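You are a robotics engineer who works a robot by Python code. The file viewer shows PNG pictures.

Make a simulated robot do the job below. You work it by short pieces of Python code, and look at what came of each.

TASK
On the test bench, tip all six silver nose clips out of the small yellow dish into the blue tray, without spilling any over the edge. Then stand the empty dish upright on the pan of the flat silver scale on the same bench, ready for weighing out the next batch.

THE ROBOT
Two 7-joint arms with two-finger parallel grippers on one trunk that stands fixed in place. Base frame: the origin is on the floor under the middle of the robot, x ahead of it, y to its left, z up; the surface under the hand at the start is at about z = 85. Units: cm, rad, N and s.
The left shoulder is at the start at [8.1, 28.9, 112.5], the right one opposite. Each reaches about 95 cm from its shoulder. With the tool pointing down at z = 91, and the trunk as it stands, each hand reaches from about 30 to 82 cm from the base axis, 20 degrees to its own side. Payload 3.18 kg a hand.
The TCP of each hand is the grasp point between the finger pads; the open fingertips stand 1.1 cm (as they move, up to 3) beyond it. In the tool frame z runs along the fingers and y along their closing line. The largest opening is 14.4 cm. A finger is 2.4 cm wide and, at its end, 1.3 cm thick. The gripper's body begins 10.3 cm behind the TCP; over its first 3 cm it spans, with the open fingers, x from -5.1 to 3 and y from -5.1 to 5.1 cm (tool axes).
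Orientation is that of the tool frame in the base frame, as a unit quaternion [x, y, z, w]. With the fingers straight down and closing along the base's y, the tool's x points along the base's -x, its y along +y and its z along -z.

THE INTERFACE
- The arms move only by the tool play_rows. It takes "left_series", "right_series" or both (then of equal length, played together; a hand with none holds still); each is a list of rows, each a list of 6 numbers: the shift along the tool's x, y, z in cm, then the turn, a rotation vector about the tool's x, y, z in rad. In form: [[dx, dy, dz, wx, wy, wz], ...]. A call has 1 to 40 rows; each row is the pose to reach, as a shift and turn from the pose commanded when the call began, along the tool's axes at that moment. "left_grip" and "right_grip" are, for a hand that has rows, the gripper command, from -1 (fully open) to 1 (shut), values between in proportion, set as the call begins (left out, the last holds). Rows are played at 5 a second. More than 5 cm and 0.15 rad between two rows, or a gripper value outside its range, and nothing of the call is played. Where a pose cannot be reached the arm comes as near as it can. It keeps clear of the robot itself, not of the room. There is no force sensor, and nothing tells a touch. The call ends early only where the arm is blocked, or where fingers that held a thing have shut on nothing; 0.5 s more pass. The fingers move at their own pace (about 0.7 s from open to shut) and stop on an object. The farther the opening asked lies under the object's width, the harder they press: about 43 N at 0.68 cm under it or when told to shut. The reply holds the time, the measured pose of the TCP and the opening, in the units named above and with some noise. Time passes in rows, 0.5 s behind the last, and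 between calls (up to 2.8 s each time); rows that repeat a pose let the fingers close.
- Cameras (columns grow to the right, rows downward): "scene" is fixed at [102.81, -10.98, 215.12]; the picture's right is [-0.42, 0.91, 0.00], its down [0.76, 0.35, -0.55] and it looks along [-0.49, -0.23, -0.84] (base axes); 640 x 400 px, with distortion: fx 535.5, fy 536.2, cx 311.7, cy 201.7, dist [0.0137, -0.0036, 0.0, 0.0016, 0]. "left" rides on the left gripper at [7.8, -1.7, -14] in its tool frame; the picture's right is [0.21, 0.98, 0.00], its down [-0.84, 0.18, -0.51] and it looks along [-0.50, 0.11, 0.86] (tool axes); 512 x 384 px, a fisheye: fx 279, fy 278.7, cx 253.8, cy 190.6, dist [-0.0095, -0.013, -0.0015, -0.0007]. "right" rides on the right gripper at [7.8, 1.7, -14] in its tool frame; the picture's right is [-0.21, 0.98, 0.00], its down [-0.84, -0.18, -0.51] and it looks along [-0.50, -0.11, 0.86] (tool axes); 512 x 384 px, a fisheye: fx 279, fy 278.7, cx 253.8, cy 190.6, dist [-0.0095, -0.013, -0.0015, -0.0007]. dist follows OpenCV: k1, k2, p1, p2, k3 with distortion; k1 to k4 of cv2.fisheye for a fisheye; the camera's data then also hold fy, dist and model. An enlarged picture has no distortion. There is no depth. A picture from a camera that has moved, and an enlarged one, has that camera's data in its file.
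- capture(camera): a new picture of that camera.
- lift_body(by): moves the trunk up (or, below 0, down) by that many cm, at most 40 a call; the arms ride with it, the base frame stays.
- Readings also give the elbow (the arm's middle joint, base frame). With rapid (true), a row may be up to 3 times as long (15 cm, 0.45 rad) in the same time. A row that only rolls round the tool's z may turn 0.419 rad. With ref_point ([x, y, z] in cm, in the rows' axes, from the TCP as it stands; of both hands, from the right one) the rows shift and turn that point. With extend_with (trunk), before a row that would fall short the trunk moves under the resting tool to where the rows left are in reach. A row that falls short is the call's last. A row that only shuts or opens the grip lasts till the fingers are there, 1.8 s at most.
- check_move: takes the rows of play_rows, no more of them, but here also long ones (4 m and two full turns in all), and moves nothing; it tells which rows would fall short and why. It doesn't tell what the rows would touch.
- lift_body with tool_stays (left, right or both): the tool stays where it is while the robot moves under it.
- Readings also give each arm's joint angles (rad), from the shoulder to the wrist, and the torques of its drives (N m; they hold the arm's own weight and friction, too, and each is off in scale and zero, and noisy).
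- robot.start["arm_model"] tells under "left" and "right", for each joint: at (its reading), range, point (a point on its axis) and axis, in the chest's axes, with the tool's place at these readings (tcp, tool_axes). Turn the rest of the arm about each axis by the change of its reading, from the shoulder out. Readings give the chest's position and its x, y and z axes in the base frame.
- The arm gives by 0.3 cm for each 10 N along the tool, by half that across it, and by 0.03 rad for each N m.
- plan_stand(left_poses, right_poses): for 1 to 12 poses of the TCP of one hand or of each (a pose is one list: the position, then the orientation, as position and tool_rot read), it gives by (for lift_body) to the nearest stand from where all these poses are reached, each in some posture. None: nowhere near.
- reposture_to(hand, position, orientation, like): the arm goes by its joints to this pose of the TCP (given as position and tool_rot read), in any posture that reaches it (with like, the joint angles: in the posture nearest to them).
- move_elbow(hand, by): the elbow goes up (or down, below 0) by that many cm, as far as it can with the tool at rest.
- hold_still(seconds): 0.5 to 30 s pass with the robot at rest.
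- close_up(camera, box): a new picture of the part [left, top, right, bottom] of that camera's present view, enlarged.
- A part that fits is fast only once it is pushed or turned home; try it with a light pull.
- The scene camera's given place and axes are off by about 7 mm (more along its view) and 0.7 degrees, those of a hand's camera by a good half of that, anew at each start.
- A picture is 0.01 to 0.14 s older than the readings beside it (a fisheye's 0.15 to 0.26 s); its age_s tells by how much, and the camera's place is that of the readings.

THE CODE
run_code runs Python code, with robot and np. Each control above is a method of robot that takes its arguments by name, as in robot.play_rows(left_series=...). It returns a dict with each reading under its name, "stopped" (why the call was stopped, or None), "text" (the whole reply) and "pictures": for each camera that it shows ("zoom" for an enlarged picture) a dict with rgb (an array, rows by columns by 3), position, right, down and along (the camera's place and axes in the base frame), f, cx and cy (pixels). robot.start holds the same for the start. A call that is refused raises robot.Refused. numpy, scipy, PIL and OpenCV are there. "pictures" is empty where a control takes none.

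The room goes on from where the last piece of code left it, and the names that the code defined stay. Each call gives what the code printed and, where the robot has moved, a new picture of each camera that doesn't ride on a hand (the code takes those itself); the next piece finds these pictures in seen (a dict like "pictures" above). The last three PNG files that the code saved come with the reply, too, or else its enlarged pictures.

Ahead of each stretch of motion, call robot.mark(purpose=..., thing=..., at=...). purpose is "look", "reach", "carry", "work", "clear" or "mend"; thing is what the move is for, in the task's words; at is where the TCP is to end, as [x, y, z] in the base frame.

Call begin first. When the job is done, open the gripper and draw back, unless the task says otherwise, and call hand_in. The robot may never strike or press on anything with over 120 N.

Request:
begin()

```text
The code runs in /workdir/runs/start0.
time_s: 0.0
left_position: [34.11, -4.06, 128.74]
left_tool_rot: [-0.001, 1.0, -0.001, 0.001]
left_width: 14.43
left_joint angles: [2.656, 0.044, -1.463, 1.339, -1.539, 2.356, -2.529]
left_joint torques: [15.59, 6.22, 4.62, -4.02, -0.14, -0.01, -0.04]
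left_elbow: [29.43, 27.21, 142.14]
right_position: [21.59, -69.54, 121.7]
right_tool_rot: [0.0, 1.0, -0.002, 0.0]
right_width: 14.34
right_joint angles: [2.332, 0.284, 0.979, 1.529, -0.01, 2.487, 0.063]
right_joint torques: [11.26, -7.95, -8.03, -4.23, 0.0, -0.11, 0.1]
right_elbow: [35.13, -41.7, 133.94]
trunk travel left (down, up): [-20.8, 16.2]
chest position: [6.13, -0.06, 112.74]
chest axes: [[0.9887, 0.0002, -0.15], [-0.0002, 1.0, 0.0], [0.15, 0.0001, 0.9887]]
at 0 s; pictures: scene
```

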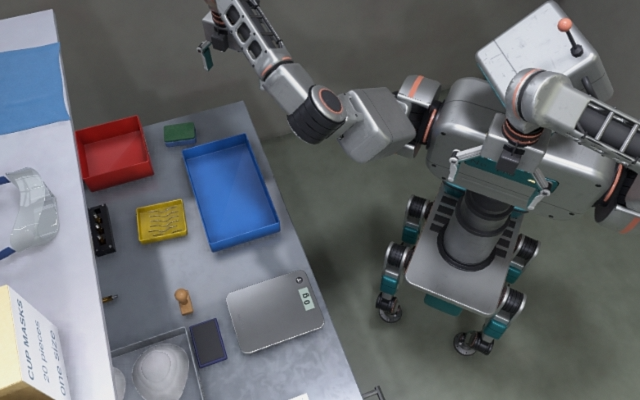

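```python
import json
s=robot.start
print({k:(v if k not in('pictures',) else None) for k,v in s.items()})
from PIL import Image
p=s['pictures']['scene']
print({k:v for k,v in p.items() if k!='rgb'})
Image.fromarray(p['rgb']).resize((1280,800),Image.LANCZOS).save('scene.png')
z1=robot.close_up(camera='scene',box=[120,180,210,260])['pictures']['zoom']
print({k:v for k,v in z1.items() if k!='rgb'}, z1['rgb'].shape)
Image.fromarray(z1['rgb']).save('z1.png')
z2=robot.close_up(camera='scene',box=[60,100,340,380])['pictures']['zoom']
Image.fromarray(z2['rgb']).save('z2.png')
```

```text
{'stopped': None, 'text': 'time_s: 0.0\nleft_position: [34.11, -4.06, 128.74]\nleft_tool_rot: [-0.001, 1.0, -0.001, 0.001]\nleft_width: 14.43\nleft_joint angles: [2.656, 0.044, -1.463, 1.339, -1.539, 2.356, -2.529]\nleft_joint torques: [15.59, 6.22, 4.62, -4.02, -0.14, -0.01, -0.04]\nleft_elbow: [29.43, 27.21, 142.14]\nright_position: [21.59, -69.54, 121.7]\nright_tool_rot: [0.0, 1.0, -0.002, 0.0]\nright_width: 14.34\nright_joint angles: [2.332, 0.284, 0.979, 1.529, -0.01, 2.487, 0.063]\nright_joint torques: [11.26, -7.95, -8.03, -4.23, 0.0, -0.11, 0.1]\nright_elbow: [35.13, -41.7, 133.94]\ntrunk travel left (down, up): [-20.8, 16.2]\nchest position: [6.13, -0.06, 112.74]\nchest axes: [[0.9887, 0.0002, -0.15], [-0.0002, 1.0, 0.0], [0.15, 0.0001, 0.9887]]', 'time_s': 0.0, 'left_position': [34.11, -4.06, 128.74], 'left_tool_rot': [-0.001, 1.0, -0.001, 0.001], 'left_width': 14.43, 'left_joint angles': [2.656, 0.044, -1.463, 1.339, -1.539, 2.356, -2.529], 'left_joint torques': [15.59, 6.22, 4.62, -4.02, -0.14, -0.01, -0.04], 'left_elbow': [29.43, 27.21, 142.14], 'right_position': [21.59, -69.54, 121.7], 'right_tool_rot': [0.0, 1.0, -0.002, 0.0], 'right_width': 14.34, 'right_joint angles': [2.332,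 0.284, 0.979, 1.529, -0.01, 2.487, 0.063], 'right_joint torques': [11.26, -7.95, -8.03, -4.23, 0.0, -0.11, 0.1], 'right_elbow': [35.13, -41.7, 133.94], 'trunk travel left (down, up)': [-20.8, 16.2], 'chest position': [6.13, -0.06, 112.74], 'chest axes': [[0.9887, 0.0002, -0.15], [-0.0002, 1.0, 0.0], [0.15, 0.0001, 0.9887]], 'pictures': None, 'arm_model': {'left': {'at': [2.65604, 0.04363, -1.46224, 1.33814, -1.53886, 2.35567, -2.52881], 'range': [[-1.15192, 2.96706], [-0.40143, 2.56563], [-2.56563, 2.56563], [0.03491, 2.51327], [-2.86234, 2.86234], [-2.86234, 2.86234], [-3.00197, 3.00197]], 'point': [[2.0, 21.56, 0.0], [2.0, 28.86, 0.0], [7.09, 29.33, 9.65], [18.74, 27.34, 32.44], [20.57, 17.9, 38.19], [21.35, -3.95, 44.82], [22.19, -3.96, 39.38]], 'axis': [[0.0, -1.0, 0.0], [-0.8844, 0.0, 0.4667], [-0.4663, -0.0436, -0.8836], [0.8814, -0.1082, -0.4598], [-0.034, 0.9564, -0.2902], [0.4152, 0.7102, 0.5685], [-0.1521, 0.002, 0.9884]], 'slides': [False, False, False, False, False, False, False], 'tcp': [25.17, -4.0, 20.01], 'tool_axes': [[-0.9884, -0.0018, -0.1521], [-0.0014, 1.0, -0.0023], [0.1521, -0.002, -0.9884]]}, 'right': {'at': [2.33124, 0.28519, 0.9793, 1.52908, -0.0103, 2.48709, 0.06283], 'range': [[-1.15192, 2.96706], [-0.40143, 2.56563], [-2.56563, 2.56563], [0.03491, 2.51327], [-2.86234, 2.86234], [-2.86234, 2.86234], [-3.00197, 3.00197]], 'point': [[2.0, -21.57, 0.0], [2.0, -28.86, 0.0], [9.59, -31.93, 7.22], [25.58, -41.59, 24.83], [22.19, -51.05, 29.77], [10.22, -69.5, 35.95], [11.04, -69.51, 30.52]], 'axis': [[0.0, -1.0, 0.0], [0.6892, 0.0, -0.7246], [0.6953, -0.2813, 0.6613], [0.4585, -0.535, -0.7096], [-0.524, -0.8077, 0.2704], [0.1285, -0.865, -0.485], [0.15, -0.0016, -0.9887]], 'slides': [False, False, False, False, False, False, False], 'tcp': [13.99,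 -69.54, 11.14], 'tool_axes': [[-0.9887, 0.0001, -0.15], [0.0004, 1.0, -0.0016], [0.15, -0.0016, -0.9887]]}}}
{'position': array([102.81, -10.98, 215.12]), 'right': array([-0.4231,  0.9061,  0.    ]), 'down': array([ 0.7595,  0.3546, -0.5453]), 'along': array([-0.4941, -0.2307, -0.8382]), 'f': 535.5, 'cx': 311.7, 'cy': 201.7, 'fy': 536.2, 'dist': array([ 0.0137, -0.0036,  0.    ,  0.0016,  0.    ]), 'model': 'radial', 'age_s': 0.039}
{'position': array([102.81, -10.98, 215.12]), 'right': array([-0.4231,  0.9061,  0.    ]), 'down': array([ 0.7595,  0.3546, -0.5453]), 'along': array([-0.4941, -0.2307, -0.8382]), 'f': 2660.9, 'cx': 1049.1, 'cy': 107.5, 'age_s': 0.039} (397, 640, 3)
at 0 s; pictures: scene.png, z1.png, z2.png
```

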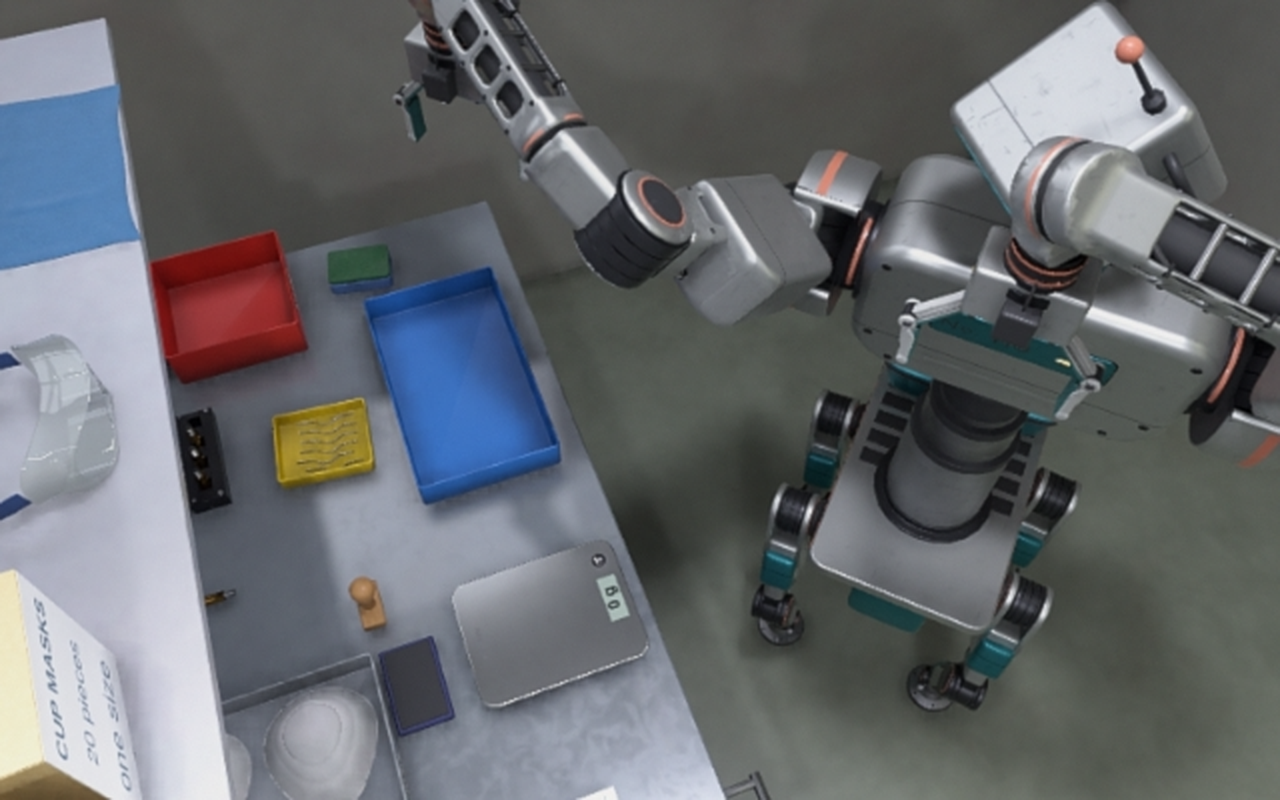

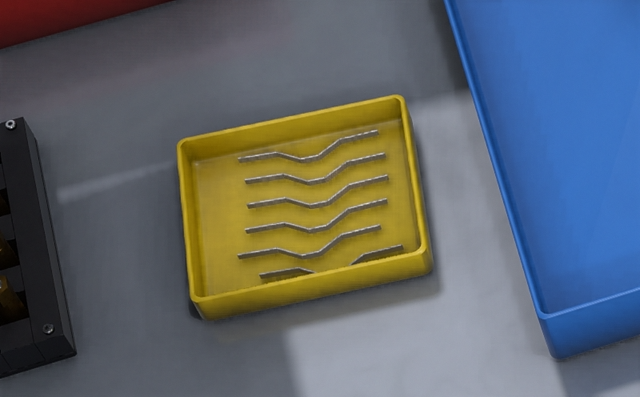

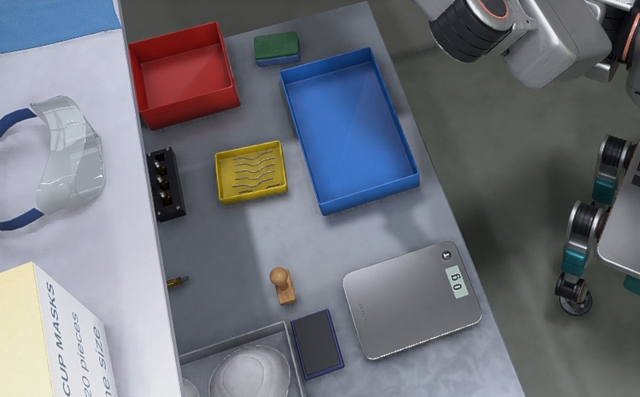

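```python
import cv2
from scipy.spatial.transform import Rotation as Rot
def ray(p,u,v):
    f=p['f'];fy=p.get('fy',f)
    K=np.array([[f,0,p['cx']],[0,fy,p['cy']],[0,0,1.]])
    pt=np.array([[[u,v]]],float)
    if p.get('model')=='radial': x,y=cv2.undistortPoints(pt,K,np.array(p['dist']))[0,0]
    elif p.get('model') is not None: x,y=cv2.fisheye.undistortPoints(pt,K,np.array(p['dist']))[0,0]
    else: x,y=(u-p['cx'])/f,(v-p['cy'])/fy
    d=x*np.array(p['right'])+y*np.array(p['down'])+np.array(p['along'])
    return np.array(p['position'],float),d/np.linalg.norm(d)
def onz(p,u,v,z):
    o,d=ray(p,u,v); return o+d*(z-o[2])/d[2]
def proj(p,P):
    P=np.atleast_2d(np.array(P,float))-np.array(p['position'])
    c=np.stack([P@np.array(p['right']),P@np.array(p['down']),P@np.array(p['along'])],1)
    f=p['f'];fy=p.get('fy',f)
    K=np.array([[f,0,p['cx']],[0,fy,p['cy']],[0,0,1.]])
    if p.get('model')=='radial': return cv2.projectPoints(c,np.zeros(3),np.zeros(3),K,np.array(p['dist']))[0][:,0]
    if p.get('model') is not None: return cv2.fisheye.projectPoints(c[:,None],np.zeros(3),np.zeros(3),K,np.array(p['dist']))[0][:,0]
    return np.stack([f*c[:,0]/c[:,2]+p['cx'],fy*c[:,1]/c[:,2]+p['cy']],1)
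def tri(obs):
    A=np.zeros((3,3));b=np.zeros(3)
    rs=[ray(*o) for o in obs]
    for o,d in rs:
        M=np.eye(3)-np.outer(d,d);A+=M;b+=M@o
    X=np.linalg.solve(A,b)
    return X,[float(np.linalg.norm(np.cross(X-o,d))) for o,d in rs]
np.set_printoptions(precision=2,suppress=True)
for n,(u,v) in dict(a=(179,141),b=(402,95),c=(430,251),d=(194,303)).items():
    print('dish',n,onz(z1,u,v,87.5))
print('dish bottom',onz(z1,203,321,85),onz(z1,433,271,85))
for n,(u,v,z) in dict(t1=(365,300,89),t2=(491,267,89),t3=(558,443,89),t4=(420,488,89),t4b=(427,504,85),t3b=(559,461,85),s1=(450,590,87),s2=(613,535,87),s3=(653,650,87),s4=(487,712,87),bench=(487,202,85),bench2=(725,795,85),red=(183,382,85),red2=(307,348,85),stamp=(373,615,85),black=(231,505,85),black2=(215,412,88)).items():
    print(n,onz(p,u/2,v/2,z))
r0=robot.capture(camera='right')['pictures']['right']
l0=robot.capture(camera='left')['pictures']['left']
print({k:v for k,v in r0.items() if k!='rgb'})
Image.fromarray(r0['rgb']).resize((1024,768),Image.LANCZOS).save('r0.png')
Image.fromarray(l0['rgb']).resize((1024,768),Image.LANCZOS).save('l0.png')
```

```text
dish a [ 50.53 -89.89  87.5 ]
dish b [ 42.52 -80.12  87.5 ]
dish c [ 50.64 -73.11  87.5 ]
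dish d [ 58.88 -83.03  87.5 ]
dish bottom [ 58.75 -83.33  85.  ] [ 50.64 -73.48  85.  ]
t1 [ 28.13 -88.61  89.  ]
t2 [ 14.5 -74.6  89. ]
t3 [ 38.13 -51.09  89.  ]
t4 [ 52.17 -64.63  89.  ]
t4b [ 52.3  -64.19  85.  ]
t3b [ 38.63 -50.9   85.  ]
s1 [ 62.52 -54.34  87.  ]
s2 [ 46.64 -38.73  87.  ]
s3 [ 58.76 -27.51  87.  ]
s4 [ 74.24 -42.42  87.  ]
bench [ -0.25 -83.96  85.  ]
bench2 [ 70.52 -12.98  85.  ]
red [  50.07 -106.96   85.  ]
red2 [ 37.22 -93.99  85.  ]
stamp [ 69.05 -62.25  85.  ]
black [ 63.74 -88.35  85.  ]
black2 [ 53.52 -97.48  88.  ]
{'position': array([ 13.9 , -67.91, 135.86]), 'right': array([ 0.21,  0.98, -0.  ]), 'down': array([ 0.84, -0.18,  0.51]), 'along': array([ 0.5 , -0.11, -0.86]), 'f': 279.0, 'cx': 253.8, 'cy': 190.6, 'fy': 278.7, 'dist': array([-0.01, -0.01, -0.  , -0.  ]), 'model': 'fisheye', 'age_s': 0.206}
at 0 s; pictures: r0.png, l0.png
```

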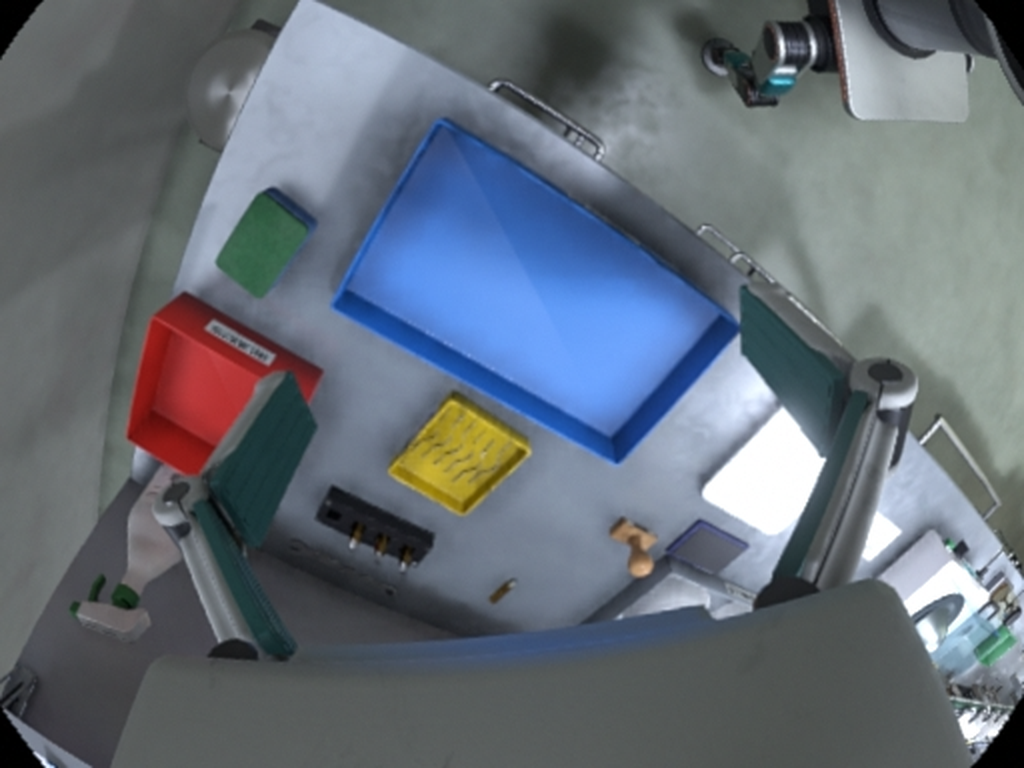

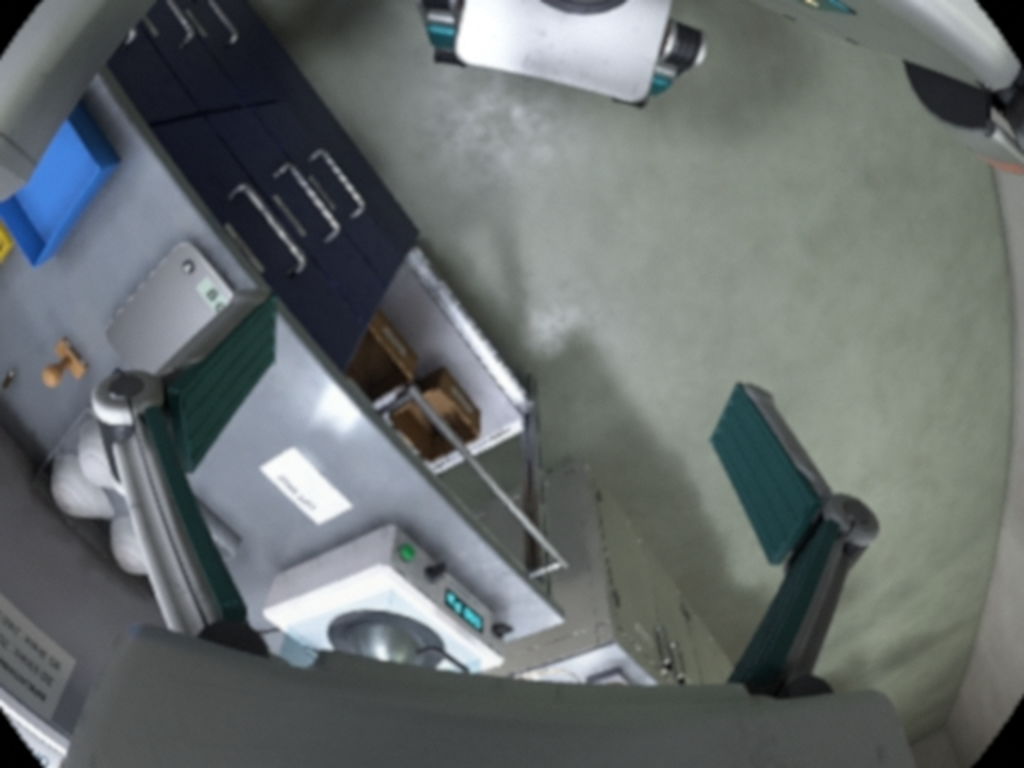

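```python
rz1=robot.close_up(camera='right',box=[180,185,280,265])['pictures']['zoom']
Image.fromarray(rz1['rgb']).save('rz1.png')
print({k:v for k,v in rz1.items() if k!='rgb'},rz1['rgb'].shape)
rz2=robot.close_up(camera='right',box=[140,40,400,260])['pictures']['zoom']
Image.fromarray(rz2['rgb']).resize((1024,768),Image.LANCZOS).save('rz2.png')
z3=robot.close_up(camera='scene',box=[160,120,300,260])['pictures']['zoom']
Image.fromarray(z3['rgb']).resize((1280,794),Image.LANCZOS).save('z3.png')
print(z3['rgb'].shape)
```

```text
{'position': array([ 13.9 , -67.91, 135.86]), 'right': array([ 0.21,  0.98, -0.  ]), 'down': array([ 0.84, -0.18,  0.51]), 'along': array([ 0.5 , -0.11, -0.86]), 'f': 1366.0, 'cx': 379.6, 'cy': 77.9, 'age_s': 0.206} (512, 512, 3)
(397, 640, 3)
at 0 s; pictures: rz1.png, rz2.png, z3.png
```

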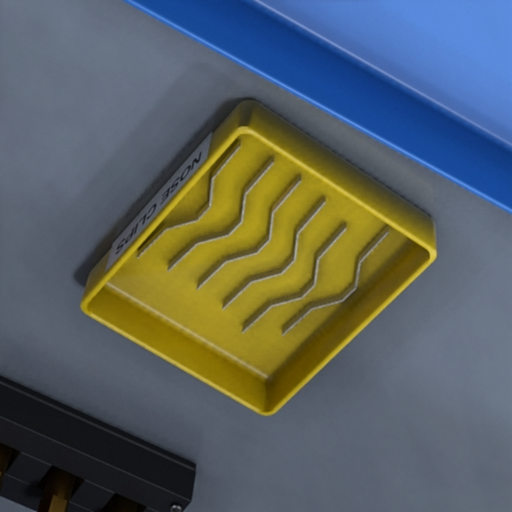

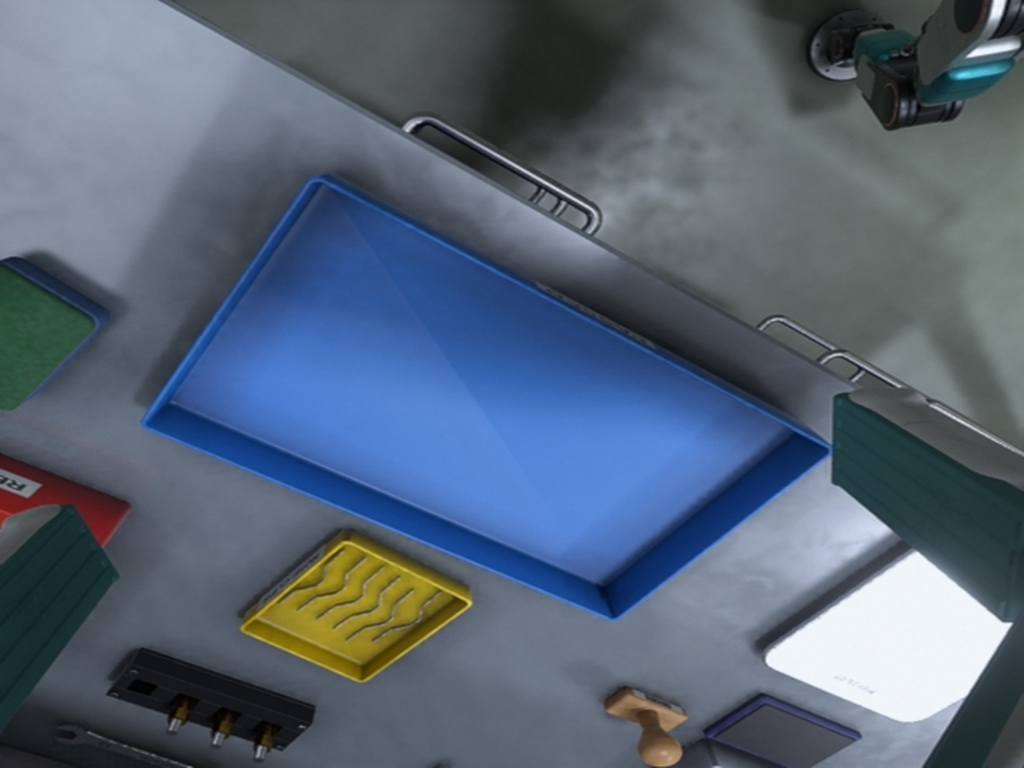

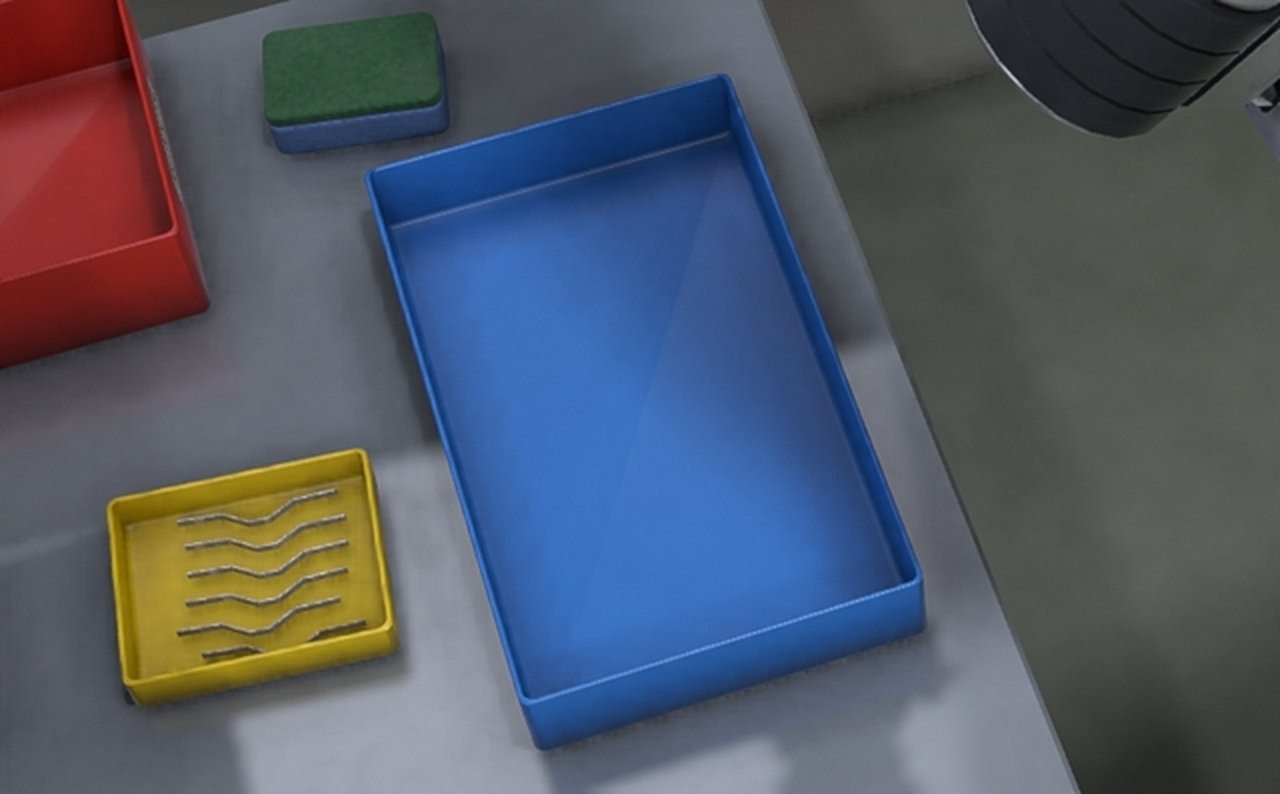

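```python
D={}
for n,a,b in [('a',(179,141),(80,307)),('b',(402,95),(243,125)),('c',(430,252),(438,254)),('d',(194,303),(268,416))]:
    D[n],e=tri([(z1,*a),(rz1,*b)]);print('dish',n,D[n],e)
print('bottom c',tri([(z1,433,271),(rz1,432,217)]))
print('bottom b',onz(rz1,249,98,85),' bottom a',onz(rz1,88,274,85))
for i,j in ['ab','bc','cd','da']:
    d=D[j]-D[i];print(i,j,np.linalg.norm(d),np.degrees(np.arctan2(d[1],d[0])))
print(rz2['rgb'].shape)
T={}
for n,a,b in [('1',(367,173),(142,423)),('2',(730,73),(318,177)),('3',(922,581),(832,451)),('4',(524,705),(614,619))]:
    T[n],e=tri([(z3,a[0]/2,a[1]/2),(rz2,b[0]/2,b[1]/1.5)]);print('tray',n,T[n],e)
z4=robot.close_up(camera='scene',box=[205,255,345,365])['pictures']['zoom']
Image.fromarray(z4['rgb']).resize((1280,794),Image.LANCZOS).save('z4.png')
lz=robot.close_up(camera='left',box=[0,40,180,240])['pictures']['zoom']
Image.fromarray(lz['rgb']).resize((1024,1024),Image.LANCZOS).save('lz.png')
z5=robot.close_up(camera='scene',box=[0,0,200,400])['pictures']['zoom']
Image.fromarray(z5['rgb']).resize((1280,794),Image.LANCZOS).save('z5.png')
```

```text
dish a [ 50.6  -89.74  87.65] [0.048290047415300894, 0.04829004741531997]
dish b [ 42.62 -79.95  87.72] [0.046805378194396556, 0.046805378194390436]
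dish c [ 50.82 -73.08  87.77] [0.1291939265267429, 0.12919392652673536]
dish d [ 58.91 -83.    87.59] [0.02234791865664882, 0.022347918656649476]
bottom c (array([ 50.73, -73.37,  85.21]), [0.012704213608348081, 0.012704213608339657])
bottom b [ 42.93 -79.96  85.  ]  bottom a [ 50.76 -89.88  85.  ]
a b 12.628681453734353 129.15720460923202
b c 10.694850821128535 39.9392908971872
c d 12.802268624103974 -50.8181131737326
d a 10.69948879574894 -140.98455697791331
(512, 512, 3)
tray 1 [ 29.04 -87.81  90.1 ] [0.13749086473836494, 0.1374908647383517]
tray 2 [ 15.45 -73.71  90.73] [0.035076825816547995, 0.035076825816549105]
tray 3 [ 39.06 -50.44  90.3 ] [0.0926943209891343, 0.09269432098914805]
tray 4 [ 52.75 -64.21  90.09] [0.0002142458896574351, 0.00021424588967406053]
at 0 s; pictures: z4.png, lz.png, z5.png
```

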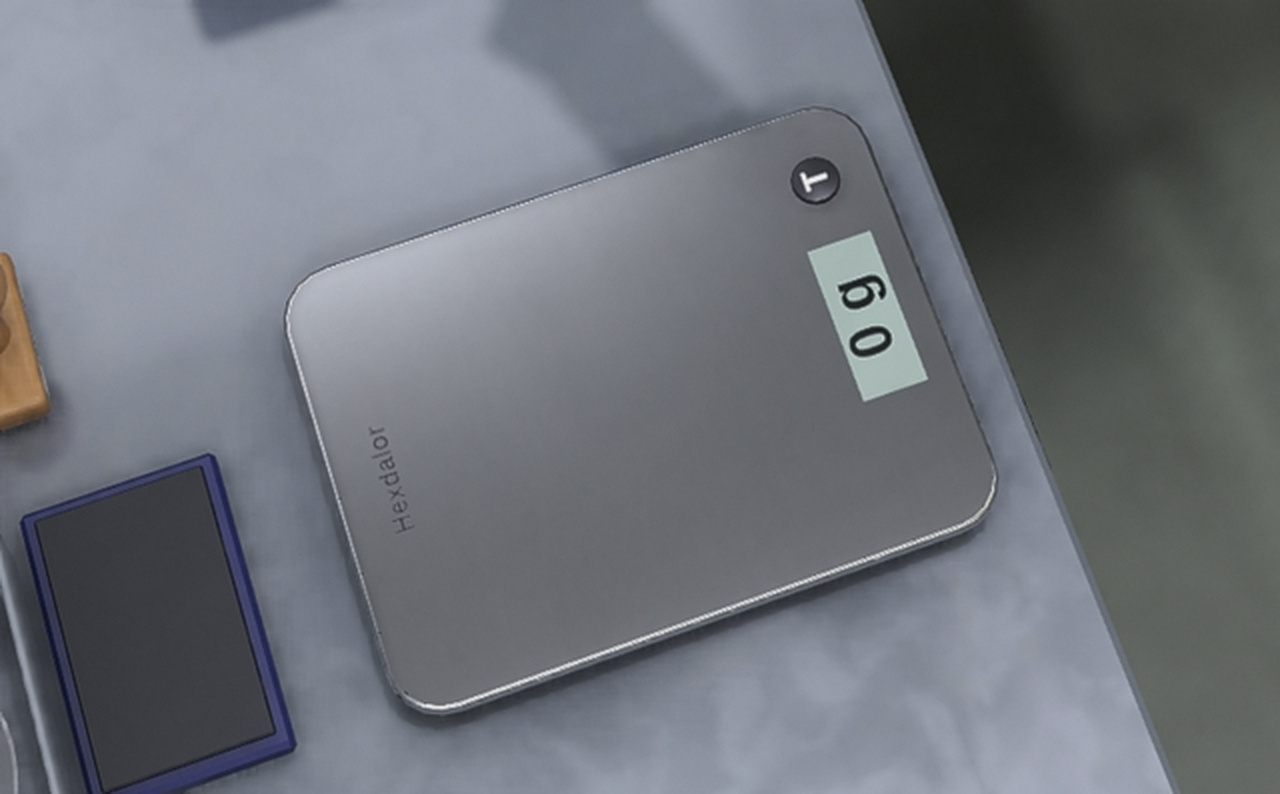

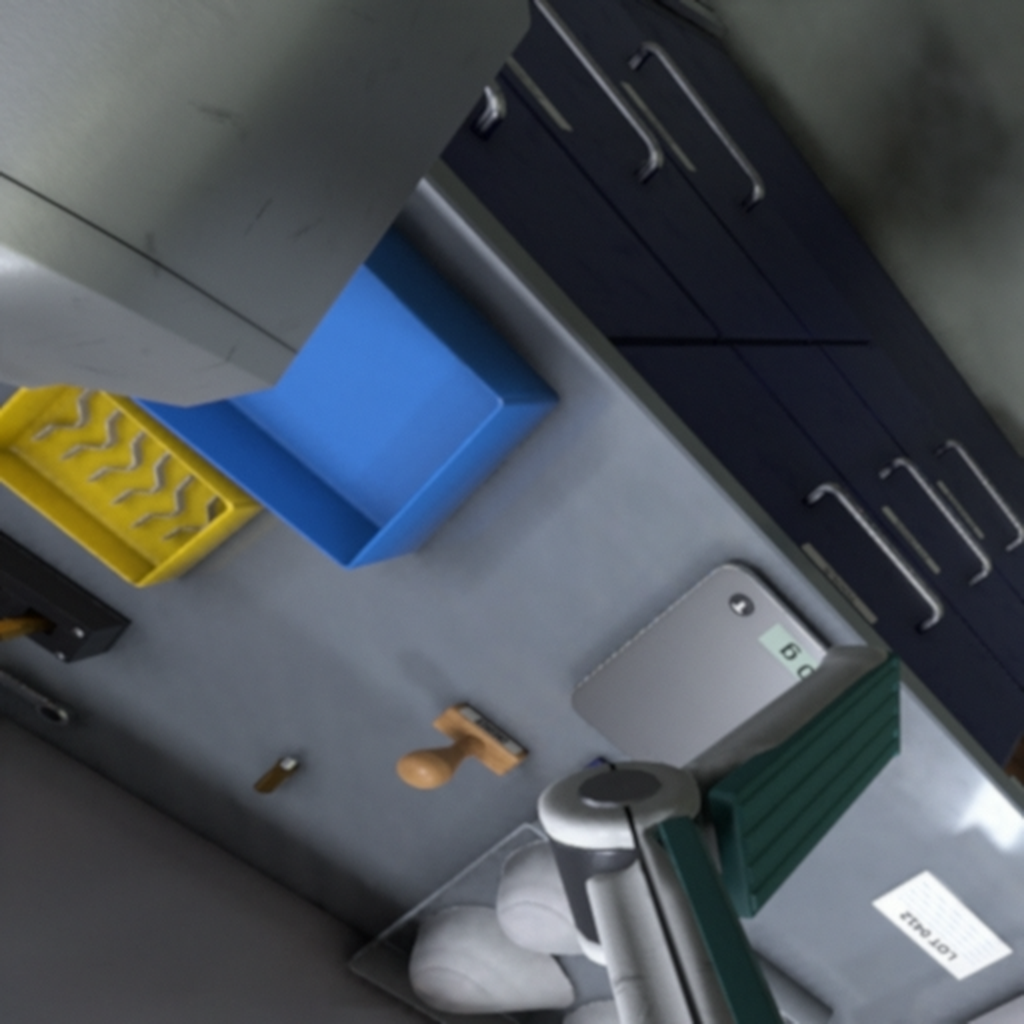

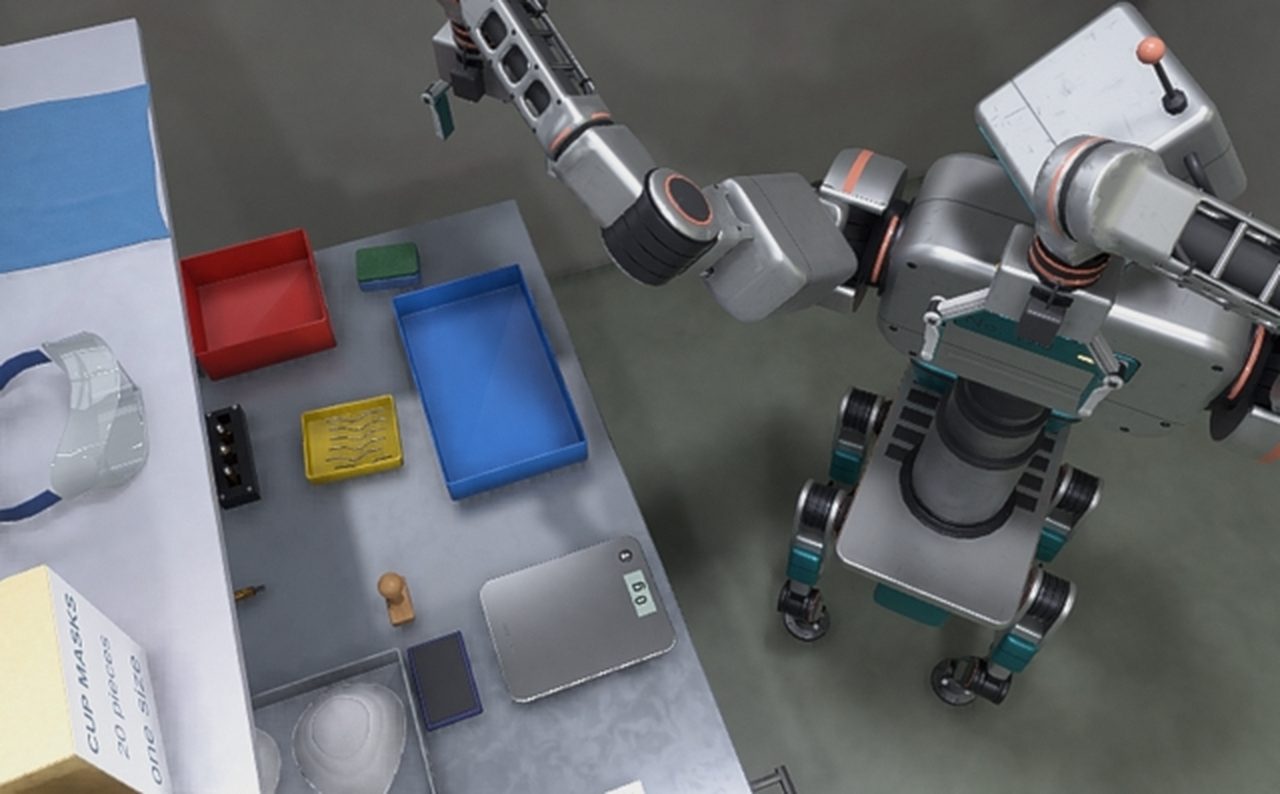

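```python
from scipy.optimize import least_squares
from scipy.spatial.transform import Slerp
U=np.array([1,-1,0])/2**.5; V=np.array([1,1,0])/2**.5; Z=np.array([0,0,1.])
def uvz(P): return np.array([P@U,P@V,P[2]])
for z in (120,130,140,150): print('shelf corner if z',z,uvz(onz(p,52.5,9,z)),uvz(onz(p,115,399,z)))
print('T button',tri([(z4,815/2,180/2),(lz,741/2,604/2)]))
print('disp',tri([(z4,808/2,252/2),(lz,758/2,640/2)]),tri([(z4,871/2,231/2),(lz,779/2,624/2)]))
print('tray4 with left',tri([(z3,524/2,705/2),(lz,350/2,569/2)]),'tray3',tri([(z3,922/2,581/2),(lz,502/2,402/2)]),'tray3b',tri([(z3,926/2,629/2),(lz,558/2,400/2)]))
print('dish d with left',tri([(z1,194,303),(lz,141/2,586/2)]))
print('stamp knob',tri([(p,363/2,589/2),(lz,423/2,769/2),(rz2,660/2,747/1.5)]))
AM=robot.start['arm_model']['right']
def chest(rd): return np.array(rd['chest position']),np.array(rd['chest axes']).T
def fk(q,ch):
    R=np.eye(3);t=np.zeros(3);pts=[]
    for i in range(7):
        a=np.array(AM['axis'][i]);a/=np.linalg.norm(a);c=np.array(AM['point'][i])
        pts.append(R@c+t)
        Ri=Rot.from_rotvec(a*(q[i]-AM['at'][i])).as_matrix()
        t=R@(c-Ri@c)+t;R=R@Ri
    P=R@np.array(AM['tcp'])+t;Rt=R@np.array(AM['tool_axes']).T
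    return ch[1]@P+ch[0],ch[1]@Rt,[ch[1]@x+ch[0] for x in pts]
lo,hi=np.array(AM['range']).T
def ik(P,R,q0,ch,w=0.3):
    def f(q):
        p_,R_,_=fk(q,ch)
        return np.r_[p_-P,30*Rot.from_matrix(R_@R.T).as_rotvec(),w*(q-q0)]
    r=least_squares(f,np.clip(q0,lo+1e-3,hi-1e-3),bounds=(lo,hi))
    return r.x,np.linalg.norm(r.fun[:6])
def ori(az,th):
    # tool leaning th deg from straight down toward azimuth az; camera on the far/top side
    a,t=np.radians([az,th]);h=np.array([np.cos(a),np.sin(a),0])
    z=h*np.sin(t)-Z*np.cos(t);x=h*np.cos(t)+Z*np.sin(t)
    return np.stack([x,np.cross(z,x),z],1)
ch0=chest(s);q0=np.array(s['right_joint angles'])
print(fk(q0,ch0)[:2])
def sim(poses,q,ch,every=3):
    for i,(P,R) in enumerate(poses):
        q,e=ik(P,R,q,ch)
        if i%every==every-1 or i==len(poses)-1:
            pts=fk(q,ch)[2];print(i,'q',q,'e %.2f'%e,'elb',pts[3],'wr',uvz(pts[5]))
    return q
def seg(P0,R0,P1,R1,n):
    sl=Slerp([0,1],Rot.from_matrix([R0,R1]))
    return [(P0+(P1-P0)*t,sl(t).as_matrix()) for t in np.linspace(0,1,n+1)[1:]]
P0=np.array(s['right_position']);R0=Rot.from_quat(s['right_tool_rot']).as_matrix()
Pg=np.array([49.5,-79.9,88.1]);Rg=ori(-50.8,45)
print('reach');q1=sim(seg(P0,R0,Pg,Rg,15),q0,ch0)
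Pp=73*U-20*V+97*Z
print('carry');q2=sim([(Pg+(Pp-Pg)*t,ori(-50.8-84.2*t,45-25*t)) for t in np.linspace(0,1,13)[1:]],q1,ch0)
print('pour');q3=sim([(Pp+3*t*Z,ori(-135,20-120*t)) for t in np.linspace(0,1,19)[1:]],q2,ch0)
```

```text
shelf corner if z 120 [104.92 -77.1  120.  ] [104.62  33.   120.  ]
shelf corner if z 130 [102.35 -62.17 130.  ] [102.08  36.36 130.  ]
shelf corner if z 140 [ 99.78 -47.23 140.  ] [ 99.54  39.71 140.  ]
shelf corner if z 150 [ 97.21 -32.3  150.  ] [ 97.    43.07 150.  ]
T button (array([ 50.98, -38.64,  87.5 ]), [0.18379441909329006, 0.18379441909326857])
disp (array([ 53.66, -37.6 ,  87.66]), [0.20558294003310054, 0.20558294003311098]) (array([ 51.97, -35.91,  87.59]), [0.22618846222592995, 0.22618846222591743])
tray4 with left (array([ 52.97, -63.96,  90.36]), [0.1471547685754363, 0.14715476857545998]) tray3 (array([ 39.14, -50.24,  90.4 ]), [0.11030889353352825, 0.11030889353351263]) tray3b (array([ 39.26, -50.19,  86.  ]), [0.13928153175135982, 0.1392815317513126])
dish d with left (array([ 59.07, -82.75,  87.84]), [0.09601920499713877, 0.09601920499712711])
stamp knob (array([ 68.49, -62.67,  91.51]), [0.12785273018075666, 0.39150769353112, 0.3225665470307683])
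(array([ 21.68, -69.58, 121.7 ]), array([[-1., -0.,  0.],
       [-0.,  1., -0.],
       [-0., -0., -1.]]))
reach
2 q [ 2.04  0.21  1.01  1.7   0.41  2.25 -0.17] e 0.00 elb [ 40.85 -39.17 125.  ] wr [ 67.25 -27.3  139.6 ]
5 q [ 1.79  0.13  1.07  1.84  0.82  2.06 -0.4 ] e 0.00 elb [ 43.68 -36.27 116.42] wr [ 68.78 -22.31 131.58]
8 q [ 1.56  0.06  1.14  1.93  1.25  1.91 -0.66] e 0.00 elb [ 44.03 -34.   108.06] wr [ 69.78 -19.39 123.02]
11 q [ 1.35  0.04  1.22  1.92  1.69  1.78 -0.94] e 0.00 elb [ 42.32 -33.23 100.35] wr [ 71.19 -18.64 114.3 ]
14 q [ 1.16  0.07  1.28  1.8   2.12  1.67 -1.24] e 0.00 elb [ 39.17 -34.55  94.04] wr [ 73.85 -19.7  105.85]
carry
2 q [ 1.25 -0.04  1.2   1.87  1.72  1.65 -0.86] e 0.00 elb [ 41.06 -30.39  96.72] wr [ 72.87 -14.03 109.9 ]
5 q [ 1.34 -0.09  1.15  1.85  1.32  1.75 -0.53] e 0.00 elb [ 42.42 -28.65  99.88] wr [ 73.21 -10.75 113.72]
8 q [ 1.44 -0.09  1.15  1.82  0.99  1.92 -0.29] e 0.00 elb [ 43.55 -28.36 103.58] wr [ 73.64 -10.02 117.28]
11 q [ 1.55 -0.09  1.18  1.83  0.72  2.09 -0.11] e 0.00 elb [ 44.32 -28.58 107.55] wr [ 73.   -11.42 120.58]
pour
2 q [ 1.81  0.04  1.36  1.81  0.67  2.18 -0.28] e 0.00 elb [ 44.19 -33.34 116.12] wr [ 73.   -20.   122.59]
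5 q [ 2.04  0.21  1.53  1.75  0.58  2.27 -0.41] e 0.00 elb [ 41.23 -39.61 123.57] wr [ 73.   -28.59 121.58]
8 q [ 2.26  0.42  1.7   1.67  0.47  2.35 -0.5 ] e 0.00 elb [ 35.74 -46.67 128.44] wr [ 73.   -36.13 117.72]
11 q [ 2.45  0.66  1.85  1.57  0.33  2.44 -0.55] e 0.00 elb [ 28.72 -53.56 129.84] wr [ 73.   -41.74 111.54]
14 q [ 2.64  0.91  1.99  1.46  0.18  2.54 -0.57] e 0.00 elb [ 21.39 -59.36 127.66] wr [ 73.   -44.71 103.85]
17 q [ 2.82  1.16  2.11  1.38  0.04  2.65 -0.58] e 0.00 elb [ 14.99 -63.37 122.45] wr [ 73.   -44.71  95.64]
at 0 s; pictures: none, as the robot has not moved
```

```python
cmd={'P':P0.copy(),'R':R0.copy()}
def rows_of(poses,base=None):
    Pb,Rb=(cmd['P'],cmd['R']) if base is None else base
    return [[float(x) for x in np.r_[Rb.T@(P-Pb),Rot.from_matrix(Rb.T@R).as_rotvec()]] for P,R in poses]
def steps(poses):
    a=[(cmd['P'],cmd['R'])]+list(poses)
    return max(np.linalg.norm(a[i+1][0]-a[i][0]) for i in range(len(poses))),max(Rot.from_matrix(a[i][1].T@a[i+1][1]).magnitude() for i in range(len(poses)))
def ease(n):
    t=np.linspace(0,1,n+1)[1:];return t*t*(3-2*t)
last=s
def play(poses,grip=None,**k):
    global last
    a=dict(right_series=rows_of(poses),**k)
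    if grip is not None:a['right_grip']=grip
    r=robot.play_rows(**a);last=r
    if r['stopped'] is None: cmd['P'],cmd['R']=poses[-1][0].copy(),poses[-1][1].copy()
    else: cmd['P'],cmd['R']=np.array(r['right_position']),Rot.from_quat(r['right_tool_rot']).as_matrix()
    print('stopped:',r['stopped']);print('\n'.join(l for l in r['text'].split('\n') if not l.startswith('left')))
    print('aim',poses[-1][0],'rot err',Rot.from_matrix(Rot.from_quat(r['right_tool_rot']).as_matrix()@poses[-1][1].T).as_rotvec(degrees=True))
    return r
Ppre=Pg-Rg[:,2]*4+Z*5.5
sl=Slerp([0,1],Rot.from_matrix([R0,Rg]))
reach=[(P0+(Ppre-P0)*np.array([t,t,t**1.3]),sl(t).as_matrix()) for t in ease(26)]
print(Ppre,steps(reach))
c=robot.check_move(right_series=rows_of(reach+[(Pg,Rg)]));print(c['text'])
allp=[(Ppre,Rg),(Pg,Rg),(Pg+9*Z,Rg),(Pp,ori(-135,45)),(Pp,ori(-135,0)),(Pp,ori(-135,-50)),(Pp+3*Z,ori(-135,-100))]
c=robot.check_move(right_series=rows_of(allp));print(c['text'])
g1=robot.close_up(camera='scene',box=[430,60,590,220])['pictures']['zoom']
Image.fromarray(g1['rgb']).resize((1280,794),Image.LANCZOS).save('g1.png')
g2=robot.close_up(camera='scene',box=[180,0,300,80])['pictures']['zoom']
Image.fromarray(g2['rgb']).resize((1280,794),Image.LANCZOS).save('g2.png')
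for y in(-7.17,7.17):
  for x in(-1.2,1.2): print(x,y,2*proj(r0,P0+R0@np.array([x,y,1.1]))+.5)
```

```text
[ 47.71 -77.71  96.43] (np.float64(2.2271028977047678), 0.13387899556894253)
every row is in reach
right hand would fall short: row 4, 5 (row 4: the arm would meet the robot's body; short by 9.3 cm and 0.768 rad; another posture of the arm reaches the last pose; with extend_with the robot looks for a place from which the rows are in reach)
-1.2 -7.17 [[313.37 420.9 ]]
1.2 -7.17 [[287.13 361.42]]
-1.2 7.17 [[733.17 343.36]]
1.2 7.17 [[730.98 274.48]]
at 0 s; pictures: scene, g1.png, g2.png
```

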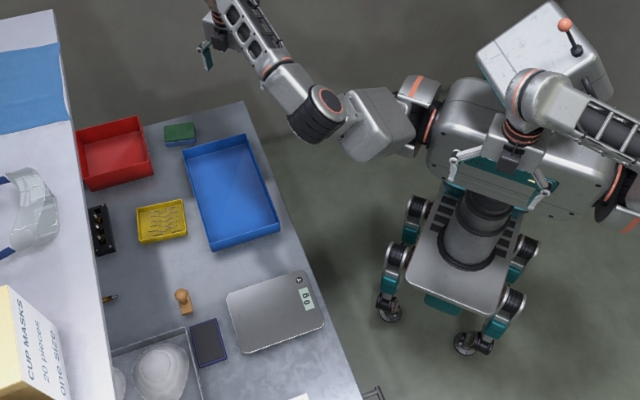

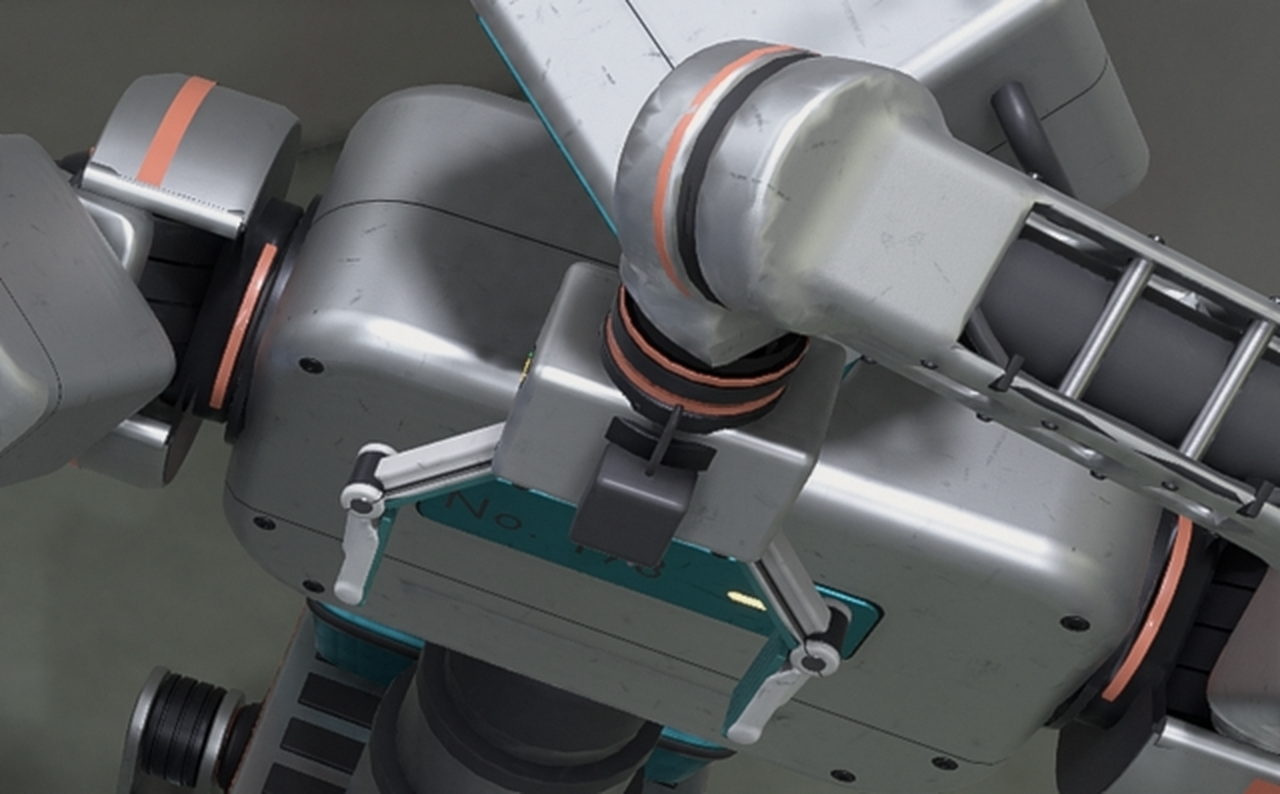

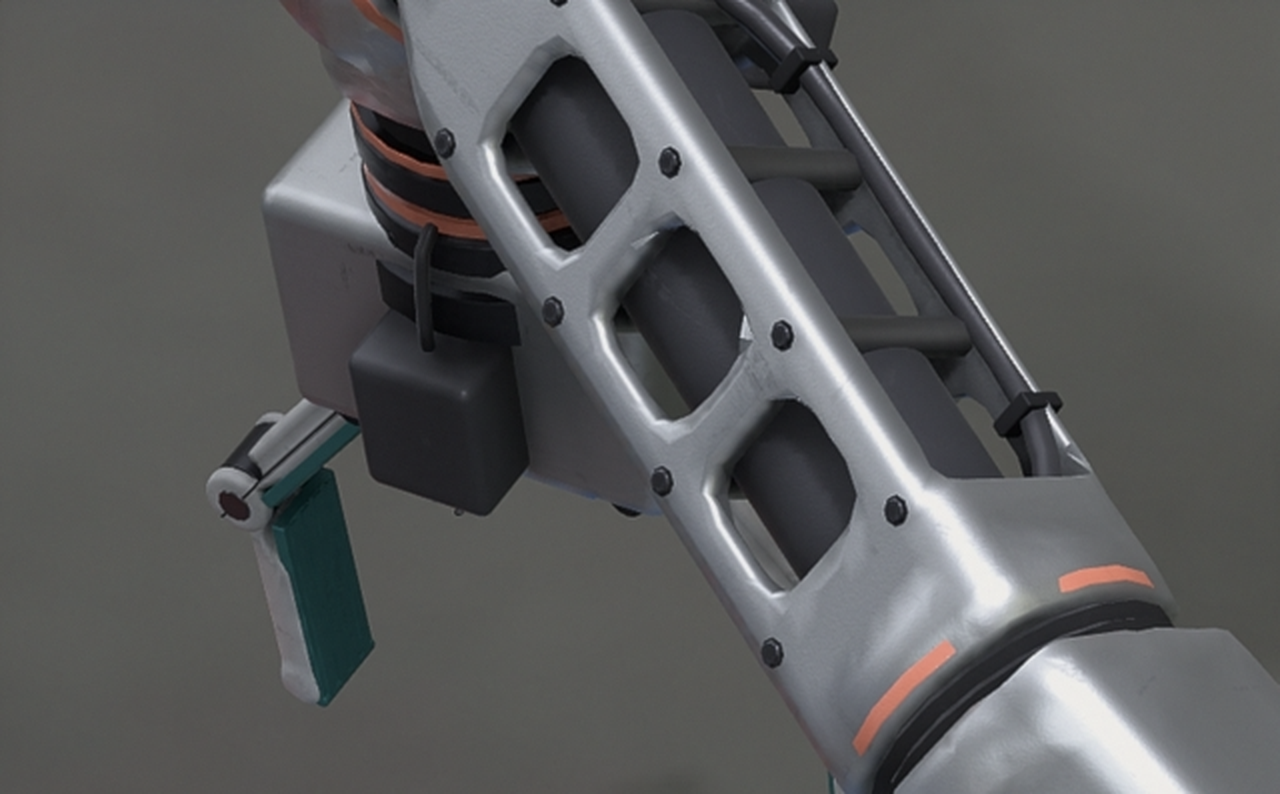

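```python
def B(u,v,z): return u*U+v*V+z*Z
for n,(a,b) in dict(c1=(272,285),c2=(840,95),c3=(1012,512),c4=(405,727),d1=(808,252),d2=(864,401),T=(815,180)).items(): print(n,onz(z4,a/2,b/2,87.3),uvz(onz(z4,a/2,b/2,87.3)))
print([uvz(t) for t in T.values()],uvz(Pg))
keys=[(Ppre,Rg),(Pg,Rg),(Pg+8*Z,Rg),(B(84,-21,98),ori(-75,42)),(B(76,-21,99),ori(-110,28)),(B(73,-20,99),ori(-135,0)),(B(73,-20,98),ori(-135,-45)),(B(73,-22,98),ori(-135,-75)),(B(73,-24,101),ori(-135,-95)),(B(73,-25,103),ori(-135,-105)),
 (B(73,-20,102),ori(-130,-50)),(B(73,-10,100),ori(-90,0)),(B(72,5,97),ori(-55,35)),(B(72,14,94),ori(-45,45)),(B(72,14,90),ori(-45,45))]
c=robot.check_move(right_series=rows_of(keys[:10]));print(c['text'])
c=robot.check_move(right_series=rows_of(keys));print(c['text']); print(c.keys())
q=q1
for i in range(1,len(keys)-1): q=sim(seg(*keys[i],*keys[i+1],4),q,ch0,4)
```

```text
c1 [ 62.58 -54.5   87.3 ] [82.79  5.71 87.3 ]
c2 [ 47.38 -39.5   87.3 ] [61.43  5.57 87.3 ]
c3 [ 59.1  -27.37  87.3 ] [61.14 22.43 87.3 ]
c4 [ 74.36 -42.59  87.3 ] [82.69 22.47 87.3 ]
d1 [ 53.42 -37.87  87.3 ] [64.55 11.   87.3 ]
d2 [ 57.62 -33.67  87.3 ] [64.56 16.93 87.3 ]
T [ 50.8  -38.86  87.3 ] [63.4   8.45 87.3 ]
[array([ 82.62, -41.56,  90.1 ]), array([ 63.04, -41.2 ,  90.73]), array([63.29, -8.05, 90.3 ]), array([82.71, -8.1 , 90.09])] [ 91.5 -21.5  88.1]
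right hand would fall short: row 10 (row 10: joint 1, 6 at its end (1 is at the shoulder); short by 1.3 cm and 0.087 rad; another posture of the arm reaches the last pose; with extend_with the robot looks for a place from which the rows are in reach)
right hand would fall short: row 10, 12, 13, 14, 15 (row 10: joint 1, 6 at its end (1 is at the shoulder); short by 1.3 cm and 0.087 rad; another posture of the arm reaches the last pose; with extend_with the robot looks for a place from which the rows are in reach)
dict_keys(['stopped', 'text', 'right hand would fall short', 'pictures'])
3 q [ 1.29  0.12  1.18  1.82  1.92  1.83 -1.32] e 0.00 elb [ 41.15 -36.17  98.63] wr [ 73.85 -19.7  113.85]
3 q [ 1.29 -0.06  1.06  1.99  1.55  1.78 -0.91] e 0.00 elb [ 41.92 -29.57  98.62] wr [ 69.46 -12.6  116.65]
3 q [ 1.45 -0.09  1.06  1.9   0.93  2.   -0.48] e 0.00 elb [ 43.71 -28.35 104.23] wr [ 71.02 -10.33 121.16]
3 q [ 1.78  0.05  1.3   1.8   0.61  2.29 -0.35] e 0.00 elb [ 44.18 -33.83 115.51] wr [ 73.   -20.   124.09]
3 q [ 2.26  0.48  1.73  1.64  0.43  2.44 -0.58] e 0.00 elb [ 34.96 -48.41 127.73] wr [ 73.   -37.75 115.74]
3 q [ 2.56  0.9   1.95  1.43  0.17  2.58 -0.63] e 0.00 elb [ 22.59 -59.24 126.77] wr [ 73.   -46.24 104.49]
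3 q [ 2.91  1.15  1.97  1.3  -0.08  2.75 -0.62] e 0.00 elb [ 13.86 -63.31 123.34] wr [ 73.   -49.    98.81]
3 q [ 2.97  1.21  2.    1.28 -0.14  2.86 -0.67] e 1.94 elb [ 12.6  -63.99 121.64] wr [ 73.3  -48.01  96.42]
3 q [ 2.36  0.52  1.72  1.54  0.2   2.61 -0.69] e 0.00 elb [ 32.56 -49.74 129.85] wr [ 74.68 -39.16 118.13]
3 q [ 1.87 -0.17  1.38  1.79  0.61  2.18 -0.84] e 0.00 elb [ 43.99 -25.61 118.49] wr [ 73.01 -10.   125.1 ]
3 q [ 1.01 -0.4   0.51  2.15  1.18  2.37 -1.05] e 0.00 elb [ 35.64 -16.09  92.13] wr [ 57.83   7.5  117.56]
3 q [ 0.74 -0.31  0.19  2.11  1.53  2.22 -0.68] e 0.00 elb [ 30.06 -18.5   85.15] wr [ 54.26  14.   111.75]
3 q [ 0.64 -0.26  0.16  2.1   1.64  2.15 -0.54] e 0.00 elb [ 27.33 -20.05  82.66] wr [ 54.26  14.   107.75]
at 0 s; pictures: scene
```

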